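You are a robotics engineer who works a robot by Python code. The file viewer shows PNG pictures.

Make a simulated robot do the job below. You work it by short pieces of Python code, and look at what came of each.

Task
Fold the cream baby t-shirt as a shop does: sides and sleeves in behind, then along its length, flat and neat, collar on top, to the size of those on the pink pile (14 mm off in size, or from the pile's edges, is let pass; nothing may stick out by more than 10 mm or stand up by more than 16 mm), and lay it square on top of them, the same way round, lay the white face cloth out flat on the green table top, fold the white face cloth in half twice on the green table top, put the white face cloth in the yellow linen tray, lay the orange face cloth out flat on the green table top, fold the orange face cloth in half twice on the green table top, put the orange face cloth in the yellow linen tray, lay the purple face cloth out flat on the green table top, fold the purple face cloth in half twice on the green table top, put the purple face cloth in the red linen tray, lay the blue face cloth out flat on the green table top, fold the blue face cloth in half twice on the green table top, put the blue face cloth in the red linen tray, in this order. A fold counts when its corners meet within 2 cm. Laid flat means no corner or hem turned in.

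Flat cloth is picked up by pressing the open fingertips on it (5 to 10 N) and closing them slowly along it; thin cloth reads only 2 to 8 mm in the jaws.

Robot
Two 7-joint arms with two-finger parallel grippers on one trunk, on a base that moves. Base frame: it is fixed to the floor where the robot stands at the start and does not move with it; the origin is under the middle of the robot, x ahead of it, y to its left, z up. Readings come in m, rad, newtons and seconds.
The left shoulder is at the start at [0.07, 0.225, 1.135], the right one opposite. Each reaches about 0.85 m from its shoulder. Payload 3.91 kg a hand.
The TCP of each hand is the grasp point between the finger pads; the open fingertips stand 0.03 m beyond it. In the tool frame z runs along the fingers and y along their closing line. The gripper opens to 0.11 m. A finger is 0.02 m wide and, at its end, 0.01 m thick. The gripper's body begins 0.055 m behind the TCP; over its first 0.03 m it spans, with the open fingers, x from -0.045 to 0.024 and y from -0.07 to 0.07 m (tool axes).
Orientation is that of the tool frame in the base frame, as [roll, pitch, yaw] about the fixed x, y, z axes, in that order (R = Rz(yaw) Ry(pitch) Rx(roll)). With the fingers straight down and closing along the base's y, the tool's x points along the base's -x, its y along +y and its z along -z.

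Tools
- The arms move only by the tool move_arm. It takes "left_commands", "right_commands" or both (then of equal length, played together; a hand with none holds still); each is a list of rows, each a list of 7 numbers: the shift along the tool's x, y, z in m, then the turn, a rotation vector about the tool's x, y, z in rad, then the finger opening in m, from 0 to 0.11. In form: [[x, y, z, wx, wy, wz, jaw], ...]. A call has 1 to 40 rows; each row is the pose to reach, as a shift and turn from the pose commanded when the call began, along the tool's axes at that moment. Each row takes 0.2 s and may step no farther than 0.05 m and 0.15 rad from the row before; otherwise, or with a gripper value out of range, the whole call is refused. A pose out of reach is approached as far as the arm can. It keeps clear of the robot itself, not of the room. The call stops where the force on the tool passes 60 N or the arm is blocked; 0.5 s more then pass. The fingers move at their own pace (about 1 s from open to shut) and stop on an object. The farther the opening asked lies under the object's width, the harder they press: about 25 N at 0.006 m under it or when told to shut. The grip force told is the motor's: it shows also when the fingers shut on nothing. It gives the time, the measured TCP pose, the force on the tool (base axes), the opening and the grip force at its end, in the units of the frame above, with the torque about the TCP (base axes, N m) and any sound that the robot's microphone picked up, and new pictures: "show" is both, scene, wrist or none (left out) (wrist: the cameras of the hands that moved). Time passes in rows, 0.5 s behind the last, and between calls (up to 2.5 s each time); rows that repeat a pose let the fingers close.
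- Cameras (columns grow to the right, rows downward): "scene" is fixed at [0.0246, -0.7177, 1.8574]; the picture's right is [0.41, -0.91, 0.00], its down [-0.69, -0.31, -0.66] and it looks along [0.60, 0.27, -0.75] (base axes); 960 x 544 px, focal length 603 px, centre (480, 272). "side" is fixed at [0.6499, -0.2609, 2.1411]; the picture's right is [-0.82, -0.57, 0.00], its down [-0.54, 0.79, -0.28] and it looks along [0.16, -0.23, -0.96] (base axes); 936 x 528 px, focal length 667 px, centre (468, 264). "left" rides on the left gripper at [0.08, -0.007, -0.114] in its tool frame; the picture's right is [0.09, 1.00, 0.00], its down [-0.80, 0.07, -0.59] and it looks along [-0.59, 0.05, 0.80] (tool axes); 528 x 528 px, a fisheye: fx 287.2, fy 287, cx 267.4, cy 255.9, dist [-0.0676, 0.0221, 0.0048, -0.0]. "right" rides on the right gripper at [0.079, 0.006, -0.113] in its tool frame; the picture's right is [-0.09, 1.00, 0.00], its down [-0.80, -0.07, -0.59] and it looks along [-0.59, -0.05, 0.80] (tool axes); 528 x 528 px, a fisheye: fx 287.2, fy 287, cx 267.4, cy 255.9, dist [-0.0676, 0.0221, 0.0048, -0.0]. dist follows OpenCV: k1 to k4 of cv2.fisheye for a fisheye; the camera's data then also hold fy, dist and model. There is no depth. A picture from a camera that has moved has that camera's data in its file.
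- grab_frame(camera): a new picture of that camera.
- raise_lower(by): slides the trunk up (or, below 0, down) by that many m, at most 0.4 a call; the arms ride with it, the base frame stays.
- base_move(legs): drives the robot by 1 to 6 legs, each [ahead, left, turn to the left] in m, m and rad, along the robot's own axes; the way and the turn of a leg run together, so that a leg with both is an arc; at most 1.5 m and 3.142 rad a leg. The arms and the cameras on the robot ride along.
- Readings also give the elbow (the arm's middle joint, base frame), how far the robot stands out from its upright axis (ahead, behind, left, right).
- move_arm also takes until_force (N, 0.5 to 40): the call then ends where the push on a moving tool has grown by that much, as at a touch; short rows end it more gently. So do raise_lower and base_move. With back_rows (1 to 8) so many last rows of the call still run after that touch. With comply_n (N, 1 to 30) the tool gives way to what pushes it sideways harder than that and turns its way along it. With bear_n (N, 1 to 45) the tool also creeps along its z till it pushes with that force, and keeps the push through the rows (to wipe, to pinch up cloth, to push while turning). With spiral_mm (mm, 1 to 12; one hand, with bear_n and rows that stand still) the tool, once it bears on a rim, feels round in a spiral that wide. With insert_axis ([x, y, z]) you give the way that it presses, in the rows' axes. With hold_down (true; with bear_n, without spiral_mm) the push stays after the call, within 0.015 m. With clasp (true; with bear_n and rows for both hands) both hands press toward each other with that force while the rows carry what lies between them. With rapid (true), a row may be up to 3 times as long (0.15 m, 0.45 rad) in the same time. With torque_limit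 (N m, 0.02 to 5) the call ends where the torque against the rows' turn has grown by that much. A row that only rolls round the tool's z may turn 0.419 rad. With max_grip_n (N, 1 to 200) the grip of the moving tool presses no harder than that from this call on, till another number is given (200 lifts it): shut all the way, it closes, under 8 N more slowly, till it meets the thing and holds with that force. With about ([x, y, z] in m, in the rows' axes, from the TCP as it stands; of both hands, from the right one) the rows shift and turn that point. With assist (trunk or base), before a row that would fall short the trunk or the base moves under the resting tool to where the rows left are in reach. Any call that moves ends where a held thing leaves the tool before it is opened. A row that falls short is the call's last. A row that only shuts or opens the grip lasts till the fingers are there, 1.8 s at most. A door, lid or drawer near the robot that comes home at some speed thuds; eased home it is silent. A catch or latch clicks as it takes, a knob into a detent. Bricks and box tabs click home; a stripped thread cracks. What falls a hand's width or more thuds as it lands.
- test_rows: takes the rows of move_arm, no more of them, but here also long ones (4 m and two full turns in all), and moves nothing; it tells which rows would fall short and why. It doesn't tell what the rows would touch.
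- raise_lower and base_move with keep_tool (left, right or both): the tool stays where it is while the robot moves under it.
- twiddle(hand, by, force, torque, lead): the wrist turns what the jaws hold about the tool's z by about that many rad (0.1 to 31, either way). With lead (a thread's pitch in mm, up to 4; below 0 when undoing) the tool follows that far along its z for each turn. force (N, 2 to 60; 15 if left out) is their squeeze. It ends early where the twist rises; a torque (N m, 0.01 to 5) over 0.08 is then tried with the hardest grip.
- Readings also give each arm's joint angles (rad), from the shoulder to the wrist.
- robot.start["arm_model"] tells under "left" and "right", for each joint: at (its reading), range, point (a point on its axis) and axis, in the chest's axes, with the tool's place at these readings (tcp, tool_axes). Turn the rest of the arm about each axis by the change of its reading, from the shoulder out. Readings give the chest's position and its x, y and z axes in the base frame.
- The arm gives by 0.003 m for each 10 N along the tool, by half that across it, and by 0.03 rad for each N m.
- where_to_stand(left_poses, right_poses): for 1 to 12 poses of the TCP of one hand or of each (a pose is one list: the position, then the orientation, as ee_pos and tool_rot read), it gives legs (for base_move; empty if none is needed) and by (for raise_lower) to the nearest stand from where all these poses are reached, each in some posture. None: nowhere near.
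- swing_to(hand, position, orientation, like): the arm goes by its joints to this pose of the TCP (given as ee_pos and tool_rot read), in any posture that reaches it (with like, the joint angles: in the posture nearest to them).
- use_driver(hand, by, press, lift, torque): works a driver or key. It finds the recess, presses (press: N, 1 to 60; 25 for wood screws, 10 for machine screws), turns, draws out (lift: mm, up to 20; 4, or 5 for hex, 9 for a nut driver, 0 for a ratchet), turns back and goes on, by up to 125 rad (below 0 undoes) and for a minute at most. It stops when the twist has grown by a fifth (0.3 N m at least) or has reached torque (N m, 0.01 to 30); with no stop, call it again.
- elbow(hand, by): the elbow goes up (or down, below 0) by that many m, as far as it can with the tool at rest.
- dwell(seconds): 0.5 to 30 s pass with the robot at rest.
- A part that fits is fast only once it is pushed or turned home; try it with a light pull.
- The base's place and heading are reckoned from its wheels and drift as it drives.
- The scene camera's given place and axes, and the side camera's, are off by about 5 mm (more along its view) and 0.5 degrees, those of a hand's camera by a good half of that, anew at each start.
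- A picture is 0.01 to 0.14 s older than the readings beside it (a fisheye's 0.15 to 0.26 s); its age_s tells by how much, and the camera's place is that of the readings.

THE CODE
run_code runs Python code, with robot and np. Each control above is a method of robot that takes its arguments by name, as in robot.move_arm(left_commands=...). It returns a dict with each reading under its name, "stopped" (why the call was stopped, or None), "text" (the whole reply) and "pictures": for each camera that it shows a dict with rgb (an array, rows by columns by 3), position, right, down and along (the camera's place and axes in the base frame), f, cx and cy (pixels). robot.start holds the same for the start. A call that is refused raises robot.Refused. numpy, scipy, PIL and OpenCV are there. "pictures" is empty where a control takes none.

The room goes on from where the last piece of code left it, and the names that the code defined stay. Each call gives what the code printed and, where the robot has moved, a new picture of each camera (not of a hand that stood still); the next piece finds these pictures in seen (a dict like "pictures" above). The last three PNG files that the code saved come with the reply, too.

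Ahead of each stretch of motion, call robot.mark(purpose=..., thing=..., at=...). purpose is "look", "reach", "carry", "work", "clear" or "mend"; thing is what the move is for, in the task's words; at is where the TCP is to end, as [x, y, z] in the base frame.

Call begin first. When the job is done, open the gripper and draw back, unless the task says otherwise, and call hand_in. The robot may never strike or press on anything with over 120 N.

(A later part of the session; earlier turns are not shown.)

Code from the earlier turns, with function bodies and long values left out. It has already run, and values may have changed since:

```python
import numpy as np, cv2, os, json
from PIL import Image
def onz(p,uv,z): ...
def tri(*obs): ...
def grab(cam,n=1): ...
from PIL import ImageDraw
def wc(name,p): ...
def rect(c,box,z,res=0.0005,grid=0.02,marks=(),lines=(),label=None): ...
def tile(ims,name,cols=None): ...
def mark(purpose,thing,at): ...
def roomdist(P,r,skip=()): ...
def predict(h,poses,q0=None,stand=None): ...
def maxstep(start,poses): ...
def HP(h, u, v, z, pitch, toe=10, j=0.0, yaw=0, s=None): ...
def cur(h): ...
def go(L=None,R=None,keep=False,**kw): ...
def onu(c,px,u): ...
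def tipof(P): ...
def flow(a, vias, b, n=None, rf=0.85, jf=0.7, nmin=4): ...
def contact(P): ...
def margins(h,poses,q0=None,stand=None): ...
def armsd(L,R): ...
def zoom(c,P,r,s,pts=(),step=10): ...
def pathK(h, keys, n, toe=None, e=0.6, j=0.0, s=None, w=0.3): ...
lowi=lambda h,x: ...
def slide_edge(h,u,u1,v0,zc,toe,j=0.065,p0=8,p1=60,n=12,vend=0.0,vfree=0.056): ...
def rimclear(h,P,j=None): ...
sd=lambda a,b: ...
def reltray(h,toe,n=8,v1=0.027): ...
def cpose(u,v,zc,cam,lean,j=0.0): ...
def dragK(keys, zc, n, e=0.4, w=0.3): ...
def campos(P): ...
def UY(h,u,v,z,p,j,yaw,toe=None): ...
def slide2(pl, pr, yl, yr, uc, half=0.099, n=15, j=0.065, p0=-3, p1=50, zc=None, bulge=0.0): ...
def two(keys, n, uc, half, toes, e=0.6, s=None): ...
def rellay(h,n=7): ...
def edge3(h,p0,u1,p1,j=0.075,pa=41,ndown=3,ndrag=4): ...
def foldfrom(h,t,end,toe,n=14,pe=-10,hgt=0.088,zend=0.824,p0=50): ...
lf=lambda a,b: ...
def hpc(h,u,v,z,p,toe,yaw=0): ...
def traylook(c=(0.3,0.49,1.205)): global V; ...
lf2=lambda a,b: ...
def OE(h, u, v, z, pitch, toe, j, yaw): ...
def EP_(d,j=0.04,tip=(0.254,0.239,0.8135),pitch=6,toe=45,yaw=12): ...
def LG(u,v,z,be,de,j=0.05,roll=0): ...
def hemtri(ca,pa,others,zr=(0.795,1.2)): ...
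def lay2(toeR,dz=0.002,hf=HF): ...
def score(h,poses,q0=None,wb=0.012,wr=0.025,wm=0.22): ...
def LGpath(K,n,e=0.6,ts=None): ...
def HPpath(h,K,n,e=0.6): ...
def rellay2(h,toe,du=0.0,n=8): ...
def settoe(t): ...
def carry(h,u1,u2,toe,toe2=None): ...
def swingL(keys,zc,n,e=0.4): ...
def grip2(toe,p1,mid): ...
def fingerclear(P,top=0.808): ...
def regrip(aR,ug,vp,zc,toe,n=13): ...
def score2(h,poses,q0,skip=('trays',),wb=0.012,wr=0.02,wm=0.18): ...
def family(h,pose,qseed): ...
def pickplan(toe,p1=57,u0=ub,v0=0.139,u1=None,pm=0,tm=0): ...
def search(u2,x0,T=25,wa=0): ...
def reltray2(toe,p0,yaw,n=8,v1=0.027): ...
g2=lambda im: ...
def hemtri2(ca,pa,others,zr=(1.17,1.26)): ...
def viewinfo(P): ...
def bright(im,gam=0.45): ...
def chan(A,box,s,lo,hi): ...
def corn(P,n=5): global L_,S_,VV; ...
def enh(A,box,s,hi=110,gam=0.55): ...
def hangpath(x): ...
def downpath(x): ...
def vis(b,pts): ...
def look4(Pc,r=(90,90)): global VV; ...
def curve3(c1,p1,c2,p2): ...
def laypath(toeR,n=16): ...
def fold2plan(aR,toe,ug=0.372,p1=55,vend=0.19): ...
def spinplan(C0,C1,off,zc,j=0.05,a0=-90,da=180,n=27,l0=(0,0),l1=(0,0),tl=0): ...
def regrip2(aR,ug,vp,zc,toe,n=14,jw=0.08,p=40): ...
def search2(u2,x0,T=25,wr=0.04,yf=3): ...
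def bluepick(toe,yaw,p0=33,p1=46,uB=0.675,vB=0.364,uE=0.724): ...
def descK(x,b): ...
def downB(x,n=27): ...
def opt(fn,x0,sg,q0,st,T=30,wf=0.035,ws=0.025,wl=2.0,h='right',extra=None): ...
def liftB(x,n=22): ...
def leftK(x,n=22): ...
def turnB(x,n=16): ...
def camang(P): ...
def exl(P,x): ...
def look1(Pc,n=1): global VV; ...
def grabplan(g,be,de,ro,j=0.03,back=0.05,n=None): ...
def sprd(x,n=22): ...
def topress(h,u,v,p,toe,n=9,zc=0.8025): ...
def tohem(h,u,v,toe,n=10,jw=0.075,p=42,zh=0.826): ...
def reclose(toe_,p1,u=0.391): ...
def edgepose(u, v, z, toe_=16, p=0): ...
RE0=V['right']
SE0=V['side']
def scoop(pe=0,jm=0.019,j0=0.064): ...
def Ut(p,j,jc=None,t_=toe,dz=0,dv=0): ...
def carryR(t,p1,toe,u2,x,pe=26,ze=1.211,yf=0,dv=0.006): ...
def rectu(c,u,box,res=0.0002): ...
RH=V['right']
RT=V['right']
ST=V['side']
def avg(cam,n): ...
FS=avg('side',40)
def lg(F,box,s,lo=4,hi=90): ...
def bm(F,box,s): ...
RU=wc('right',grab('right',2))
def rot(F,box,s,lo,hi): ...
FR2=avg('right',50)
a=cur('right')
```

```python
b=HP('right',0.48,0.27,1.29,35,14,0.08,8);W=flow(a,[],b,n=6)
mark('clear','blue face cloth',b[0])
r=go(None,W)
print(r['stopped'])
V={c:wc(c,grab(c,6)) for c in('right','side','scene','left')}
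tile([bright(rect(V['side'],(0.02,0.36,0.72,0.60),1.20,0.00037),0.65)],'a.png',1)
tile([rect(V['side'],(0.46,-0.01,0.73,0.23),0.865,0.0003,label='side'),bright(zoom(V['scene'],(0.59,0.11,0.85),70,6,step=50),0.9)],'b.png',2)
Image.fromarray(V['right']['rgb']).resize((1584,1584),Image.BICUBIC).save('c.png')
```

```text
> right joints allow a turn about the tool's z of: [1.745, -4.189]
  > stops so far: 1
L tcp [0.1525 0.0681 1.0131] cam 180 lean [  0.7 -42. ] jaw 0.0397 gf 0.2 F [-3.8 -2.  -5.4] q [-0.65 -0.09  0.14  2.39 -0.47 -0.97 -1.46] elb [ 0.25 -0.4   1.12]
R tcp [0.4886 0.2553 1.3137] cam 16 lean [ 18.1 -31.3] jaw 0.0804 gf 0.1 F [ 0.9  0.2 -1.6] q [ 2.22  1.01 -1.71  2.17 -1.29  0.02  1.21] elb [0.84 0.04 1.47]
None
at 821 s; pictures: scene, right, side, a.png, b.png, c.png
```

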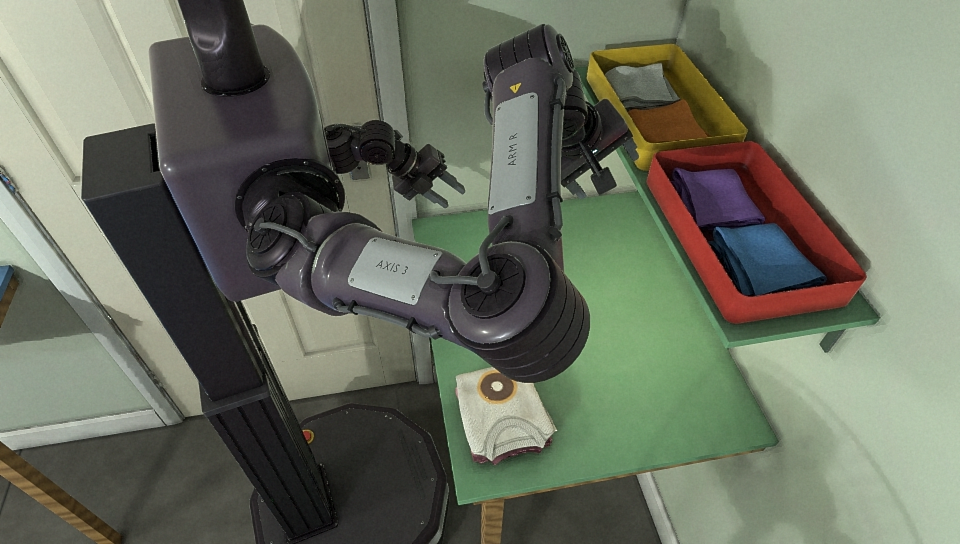

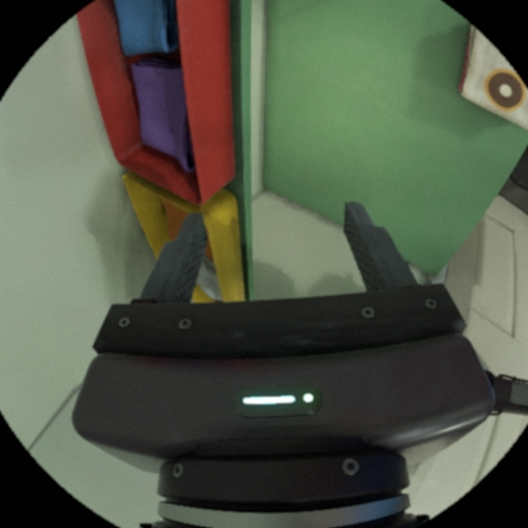

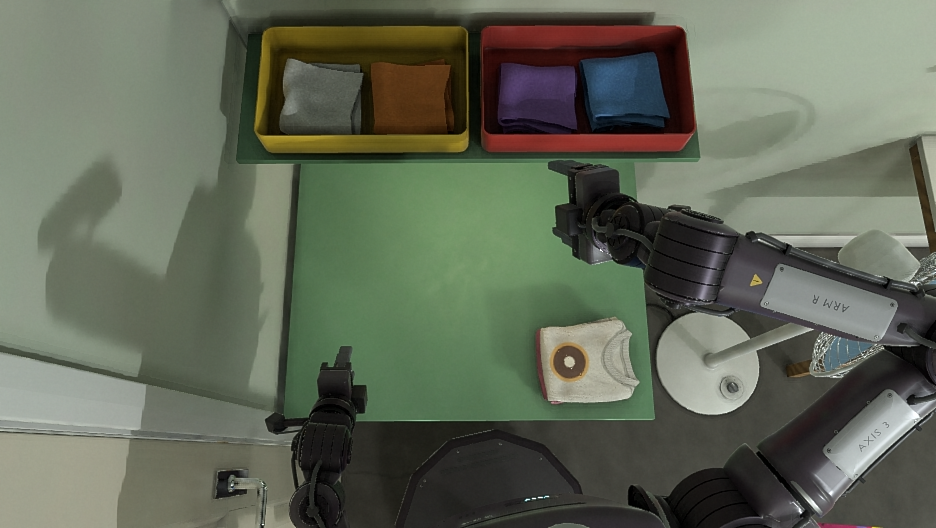

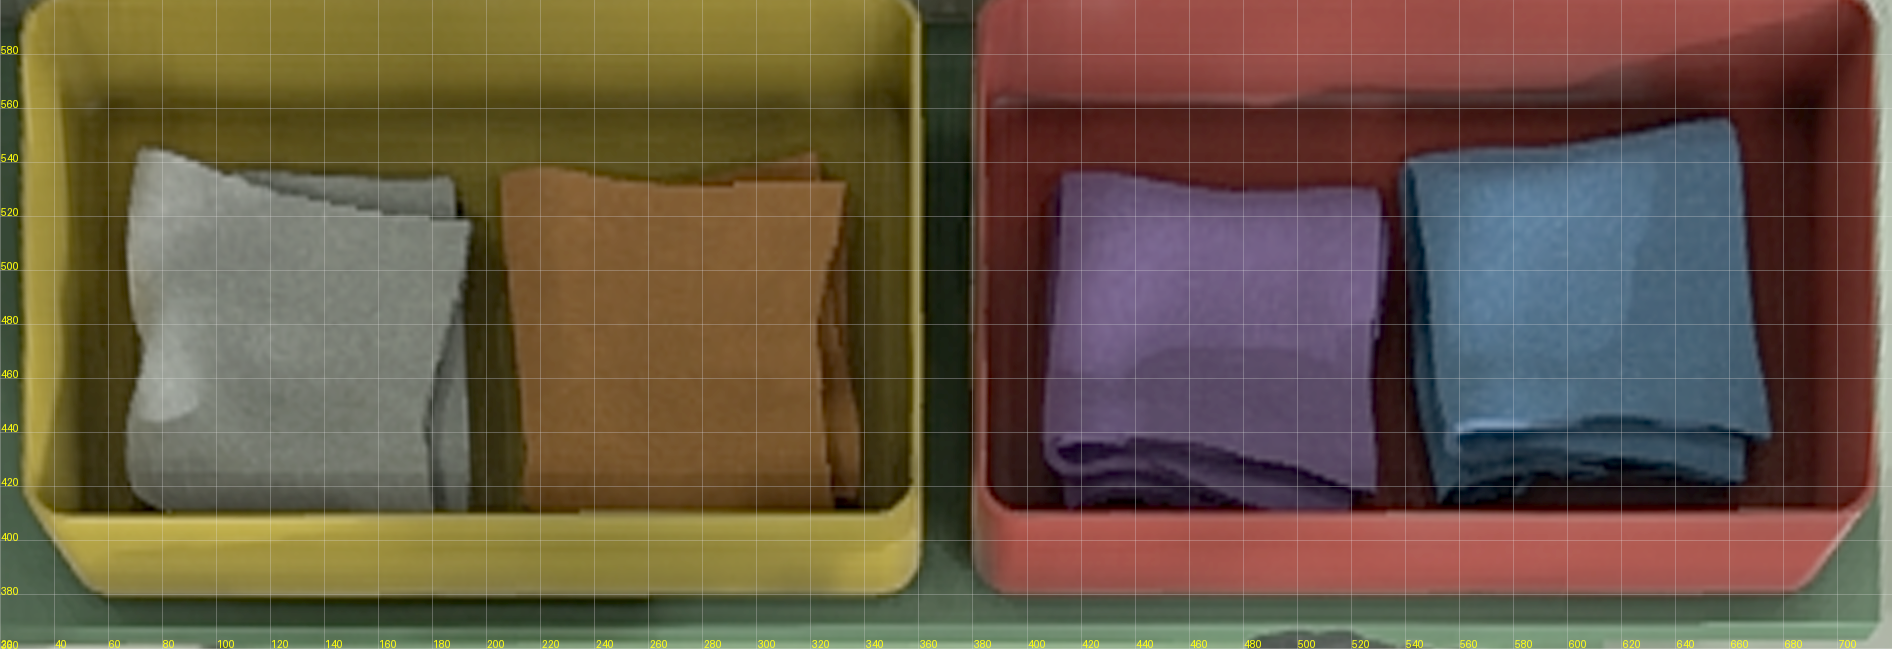

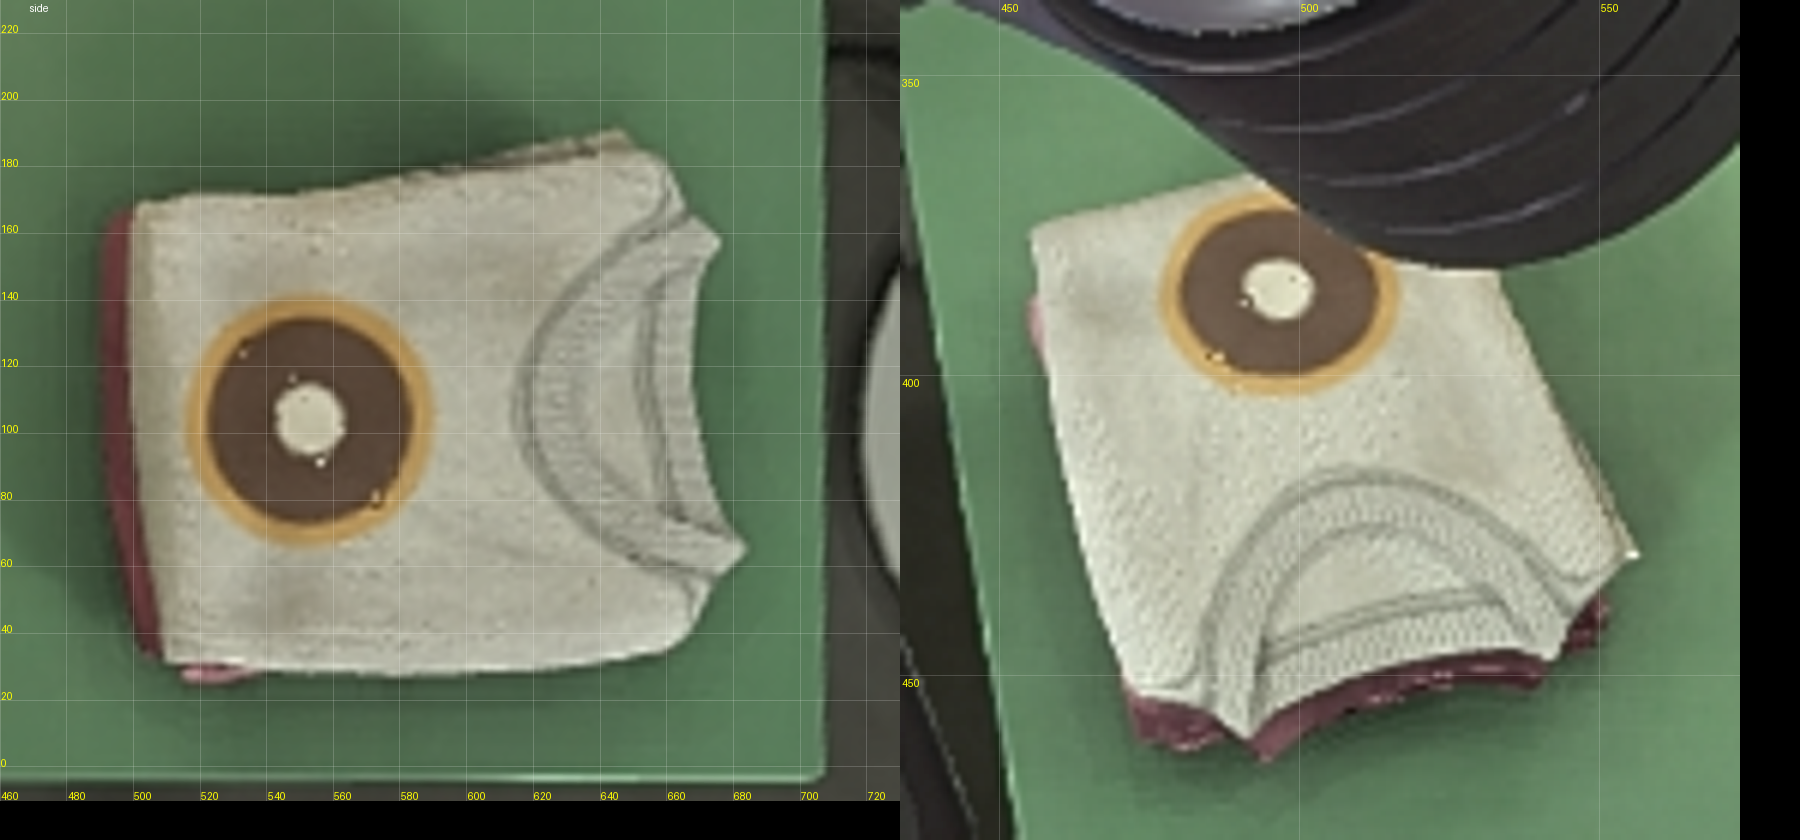

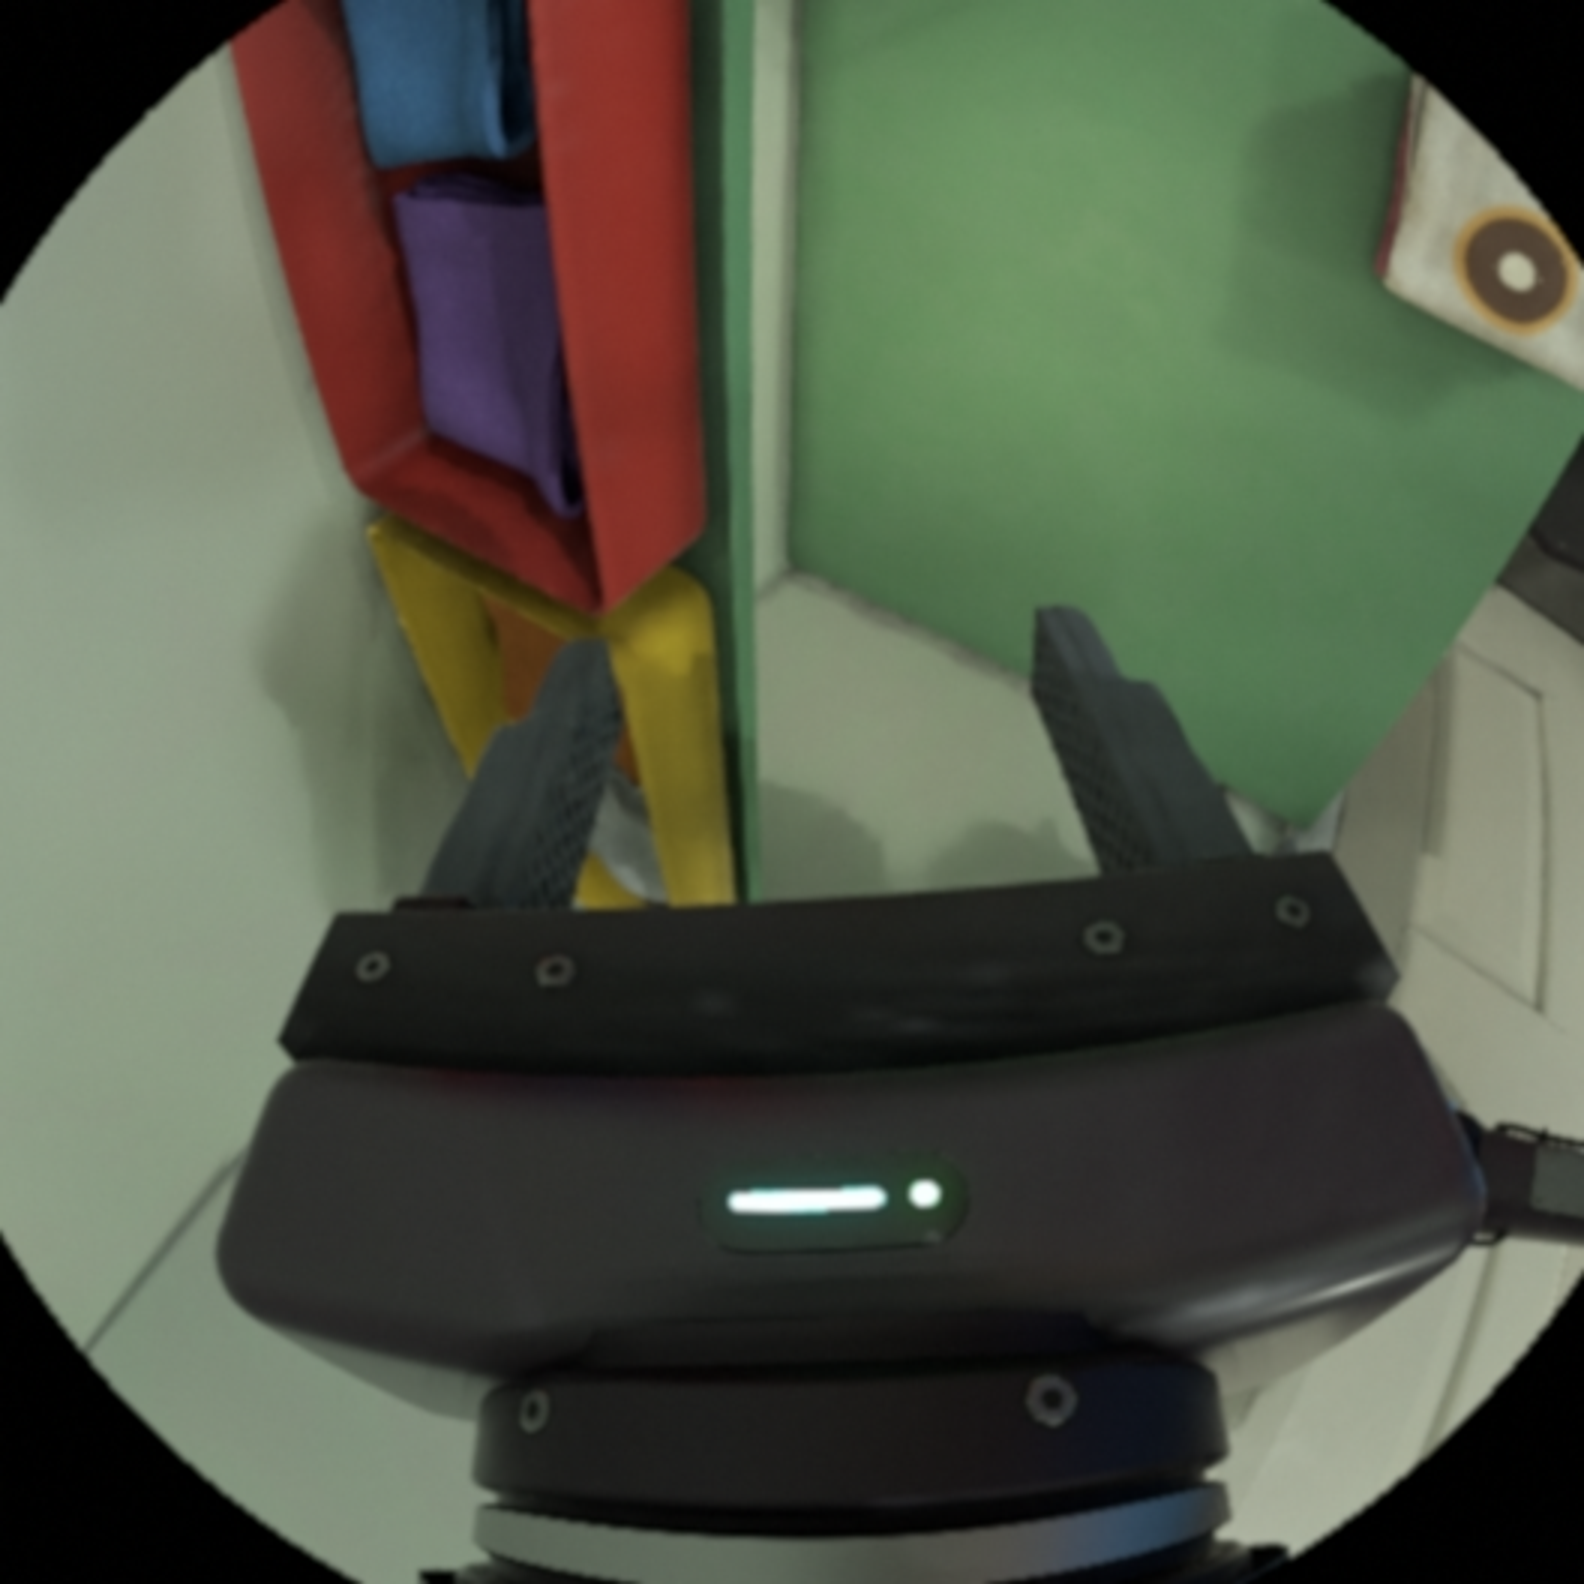

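```python
SF=wc('side',grab('side',20));CF=wc('scene',grab('scene',20))
Pw=(0.188,0.522,1.2);Po=(0.326,0.535,1.2)
tile([bright(zoom(SF,Pw,22,20,step=5),0.6),bright(zoom(CF,Pw,22,20,step=5),0.6),bright(zoom(SF,Po,22,20,step=5),0.5),bright(zoom(CF,Po,22,20,step=5),0.5)],'a.png',2)
pics=[k for k,v in globals().items() if isinstance(v,dict) and ('rgb' in v or ('side' in v and isinstance(v['side'],dict) and 'rgb' in v['side']))]
print(pics)
```

```text
['seen', 'k', 'lc', 'R_', 'sd0', 'sc0', 'rc1', 'lc1', 'sd1', 'sc1', 'c', 'pp', 'SD', 'SC', 'RH', 'R0c', 'rc2', 's2', 'pl', 'pr', 'ps_', 'pc_', 'cams', 'sdc', 'wl', 'L_', 'sdp', 'SC0', 'SD0', 'cs0', 'ps', 'V', 'RG', 'RT', 'VV', 'S_', 'RB0', 'RB1', 'RB2', 'RB3', 'RE0', 'SE0', 'CE0', 'RF', 'CF', 'SG', 'CG', 'CH', 'SH', 'ST', 'CT', 'RU', 'SF']
at 821 s; pictures: a.png
```

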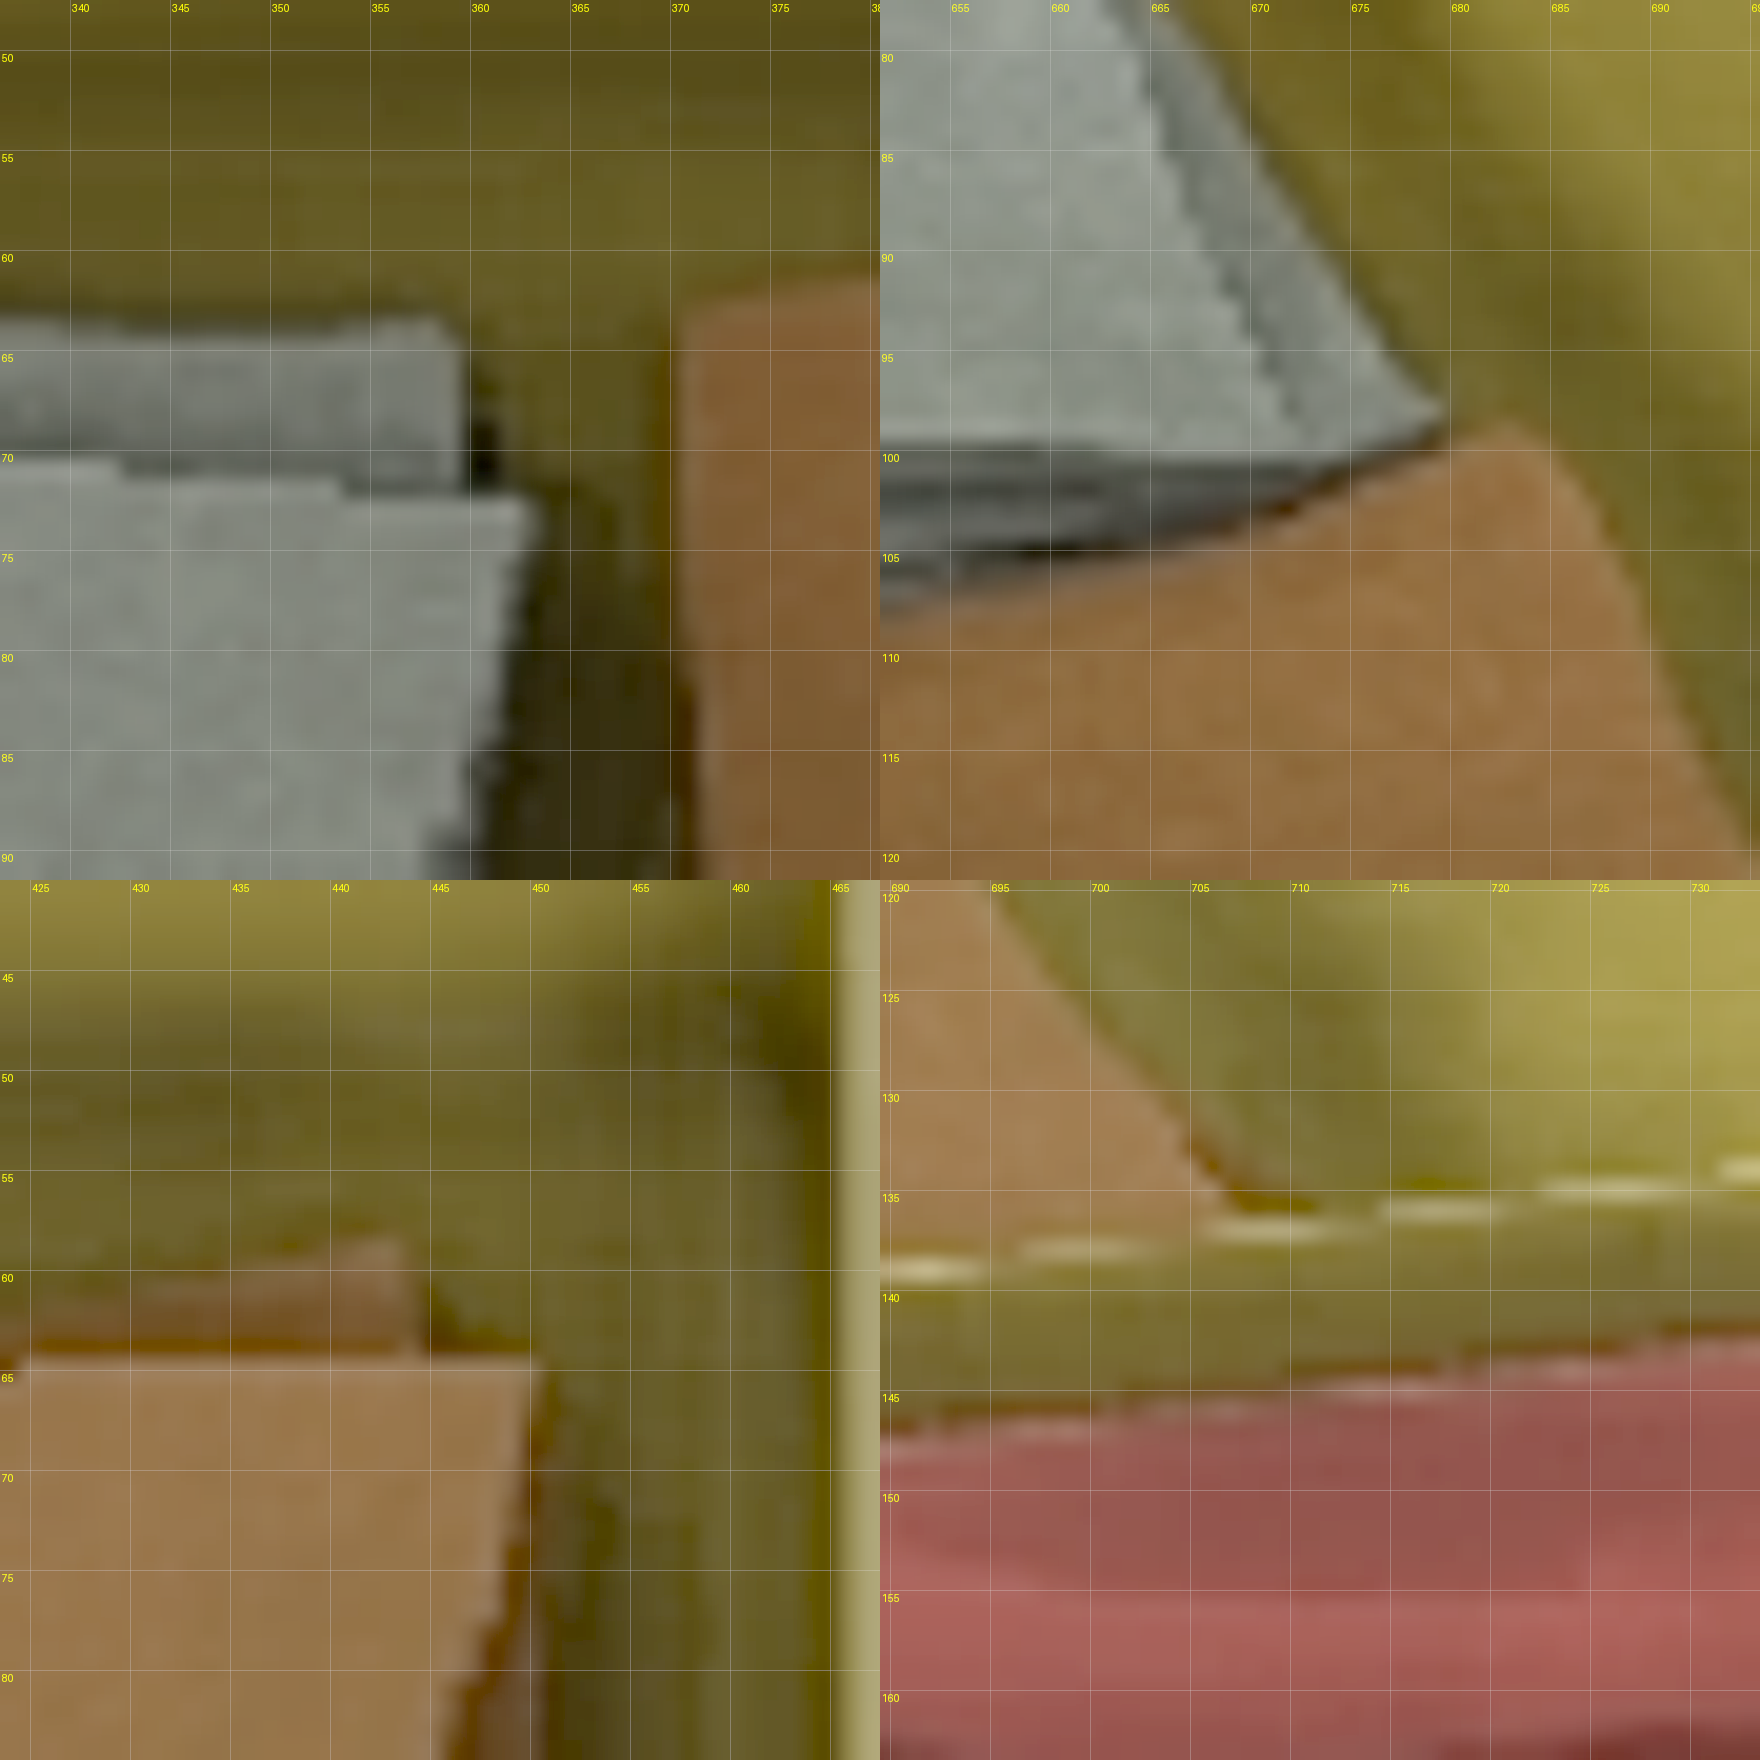

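```python
Wl,e1=tri((SF,(359.2,63.4)),(CF,(679.8,98.2)));Wt,e2=tri((SF,(363.4,72.4)),(CF,(673.2,100.6)))
print(Wl,e1[0],Wt,e2[0],np.linalg.norm((Wl-Wt)[:2]),np.linalg.norm(Wl-Wt))
ims=[];names=[]
for k_ in pics:
    v=globals()[k_];v=v['side'] if 'rgb' not in v else v
    if v['rgb'].shape[:2]==(528,936):
        a_=v['rgb'][50:90,335:375]
        print(k_,a_[25:35,5:20].mean((0,1)).round())
        if a_[25:35,5:20,2].mean()>50:
            im=Image.fromarray(a_).resize((440,440),Image.BICUBIC);im=bright(im,0.6);ImageDraw.Draw(im).text((5,5),k_,fill='white');ims.append(im)
tile(ims[:12],'a.png',4)
```

```text
[0.188  0.5316 1.2041] 0.000414572248074259 [0.1956 0.5146 1.2055] 0.00039902608374279717 0.018672891667963088 0.018724225138699813
seen [85. 90. 79.]
sd0 [118.  99.  26.]
sd1 [106.  89.  22.]
pp [106.  89.  22.]
SD [118.  99.  26.]
s2 [106.  89.  22.]
ps_ [111.  93.  24.]
cams [93. 78. 19.]
sdc [111.  93.  24.]
sdp [96. 82. 20.]
SD0 [118.  99.  26.]
ps [108. 113. 102.]
V [85. 90. 80.]
VV [108. 113. 102.]
S_ [90. 95. 83.]
SE0 [108. 113. 102.]
SG [108. 113. 102.]
SH [107. 112. 101.]
ST [91. 96. 84.]
SF [85. 90. 79.]
at 821 s; pictures: a.png
```

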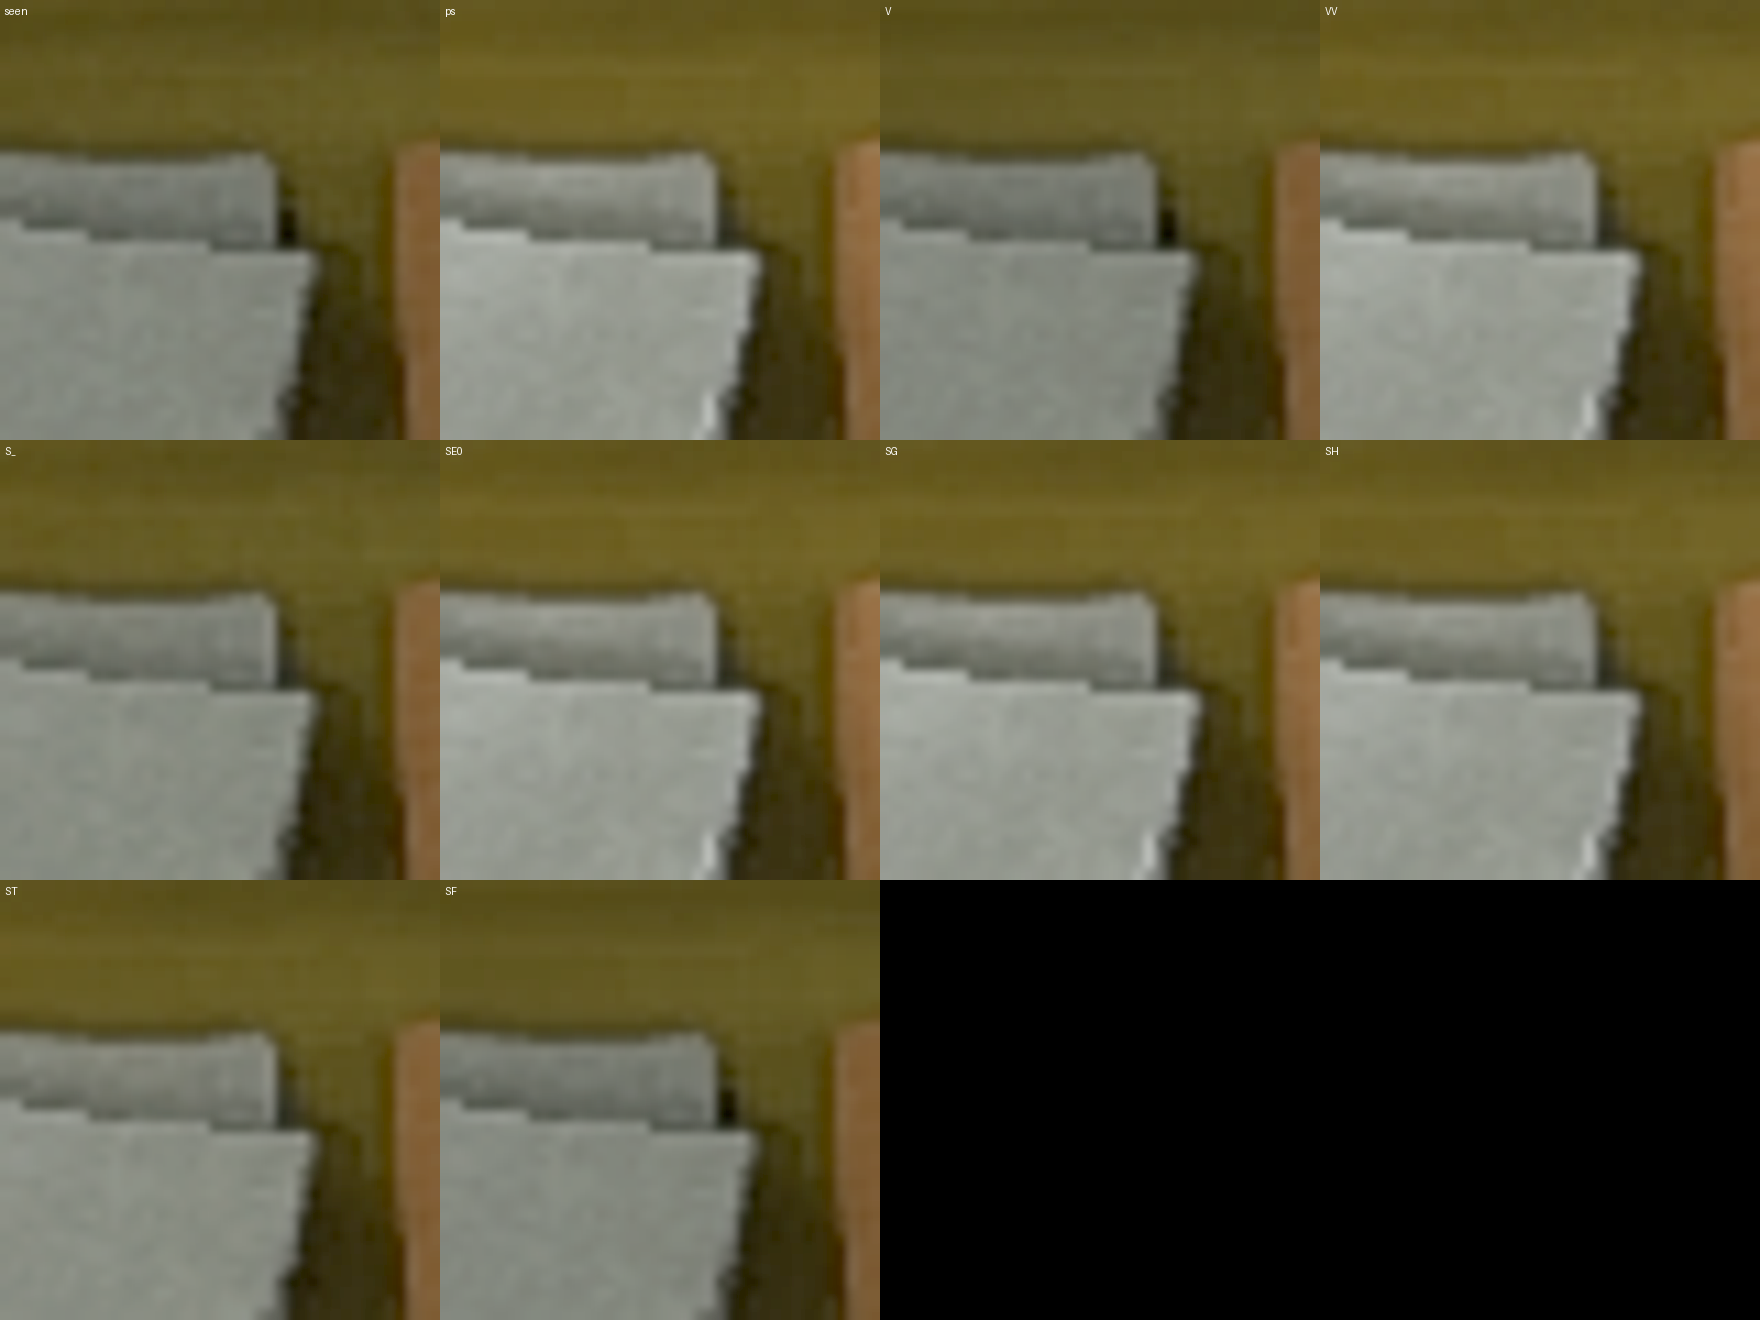

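```python
FS=avg('side',40);FC=avg('scene',40)
tile([lg(FS,(270,48,465,145),10,12,150)],'a.png',1)
tile([lg(FC,(595,55,725,150),15,15,170)],'b.png',1)
```

```text
at 821 s; pictures: a.png, b.png
```

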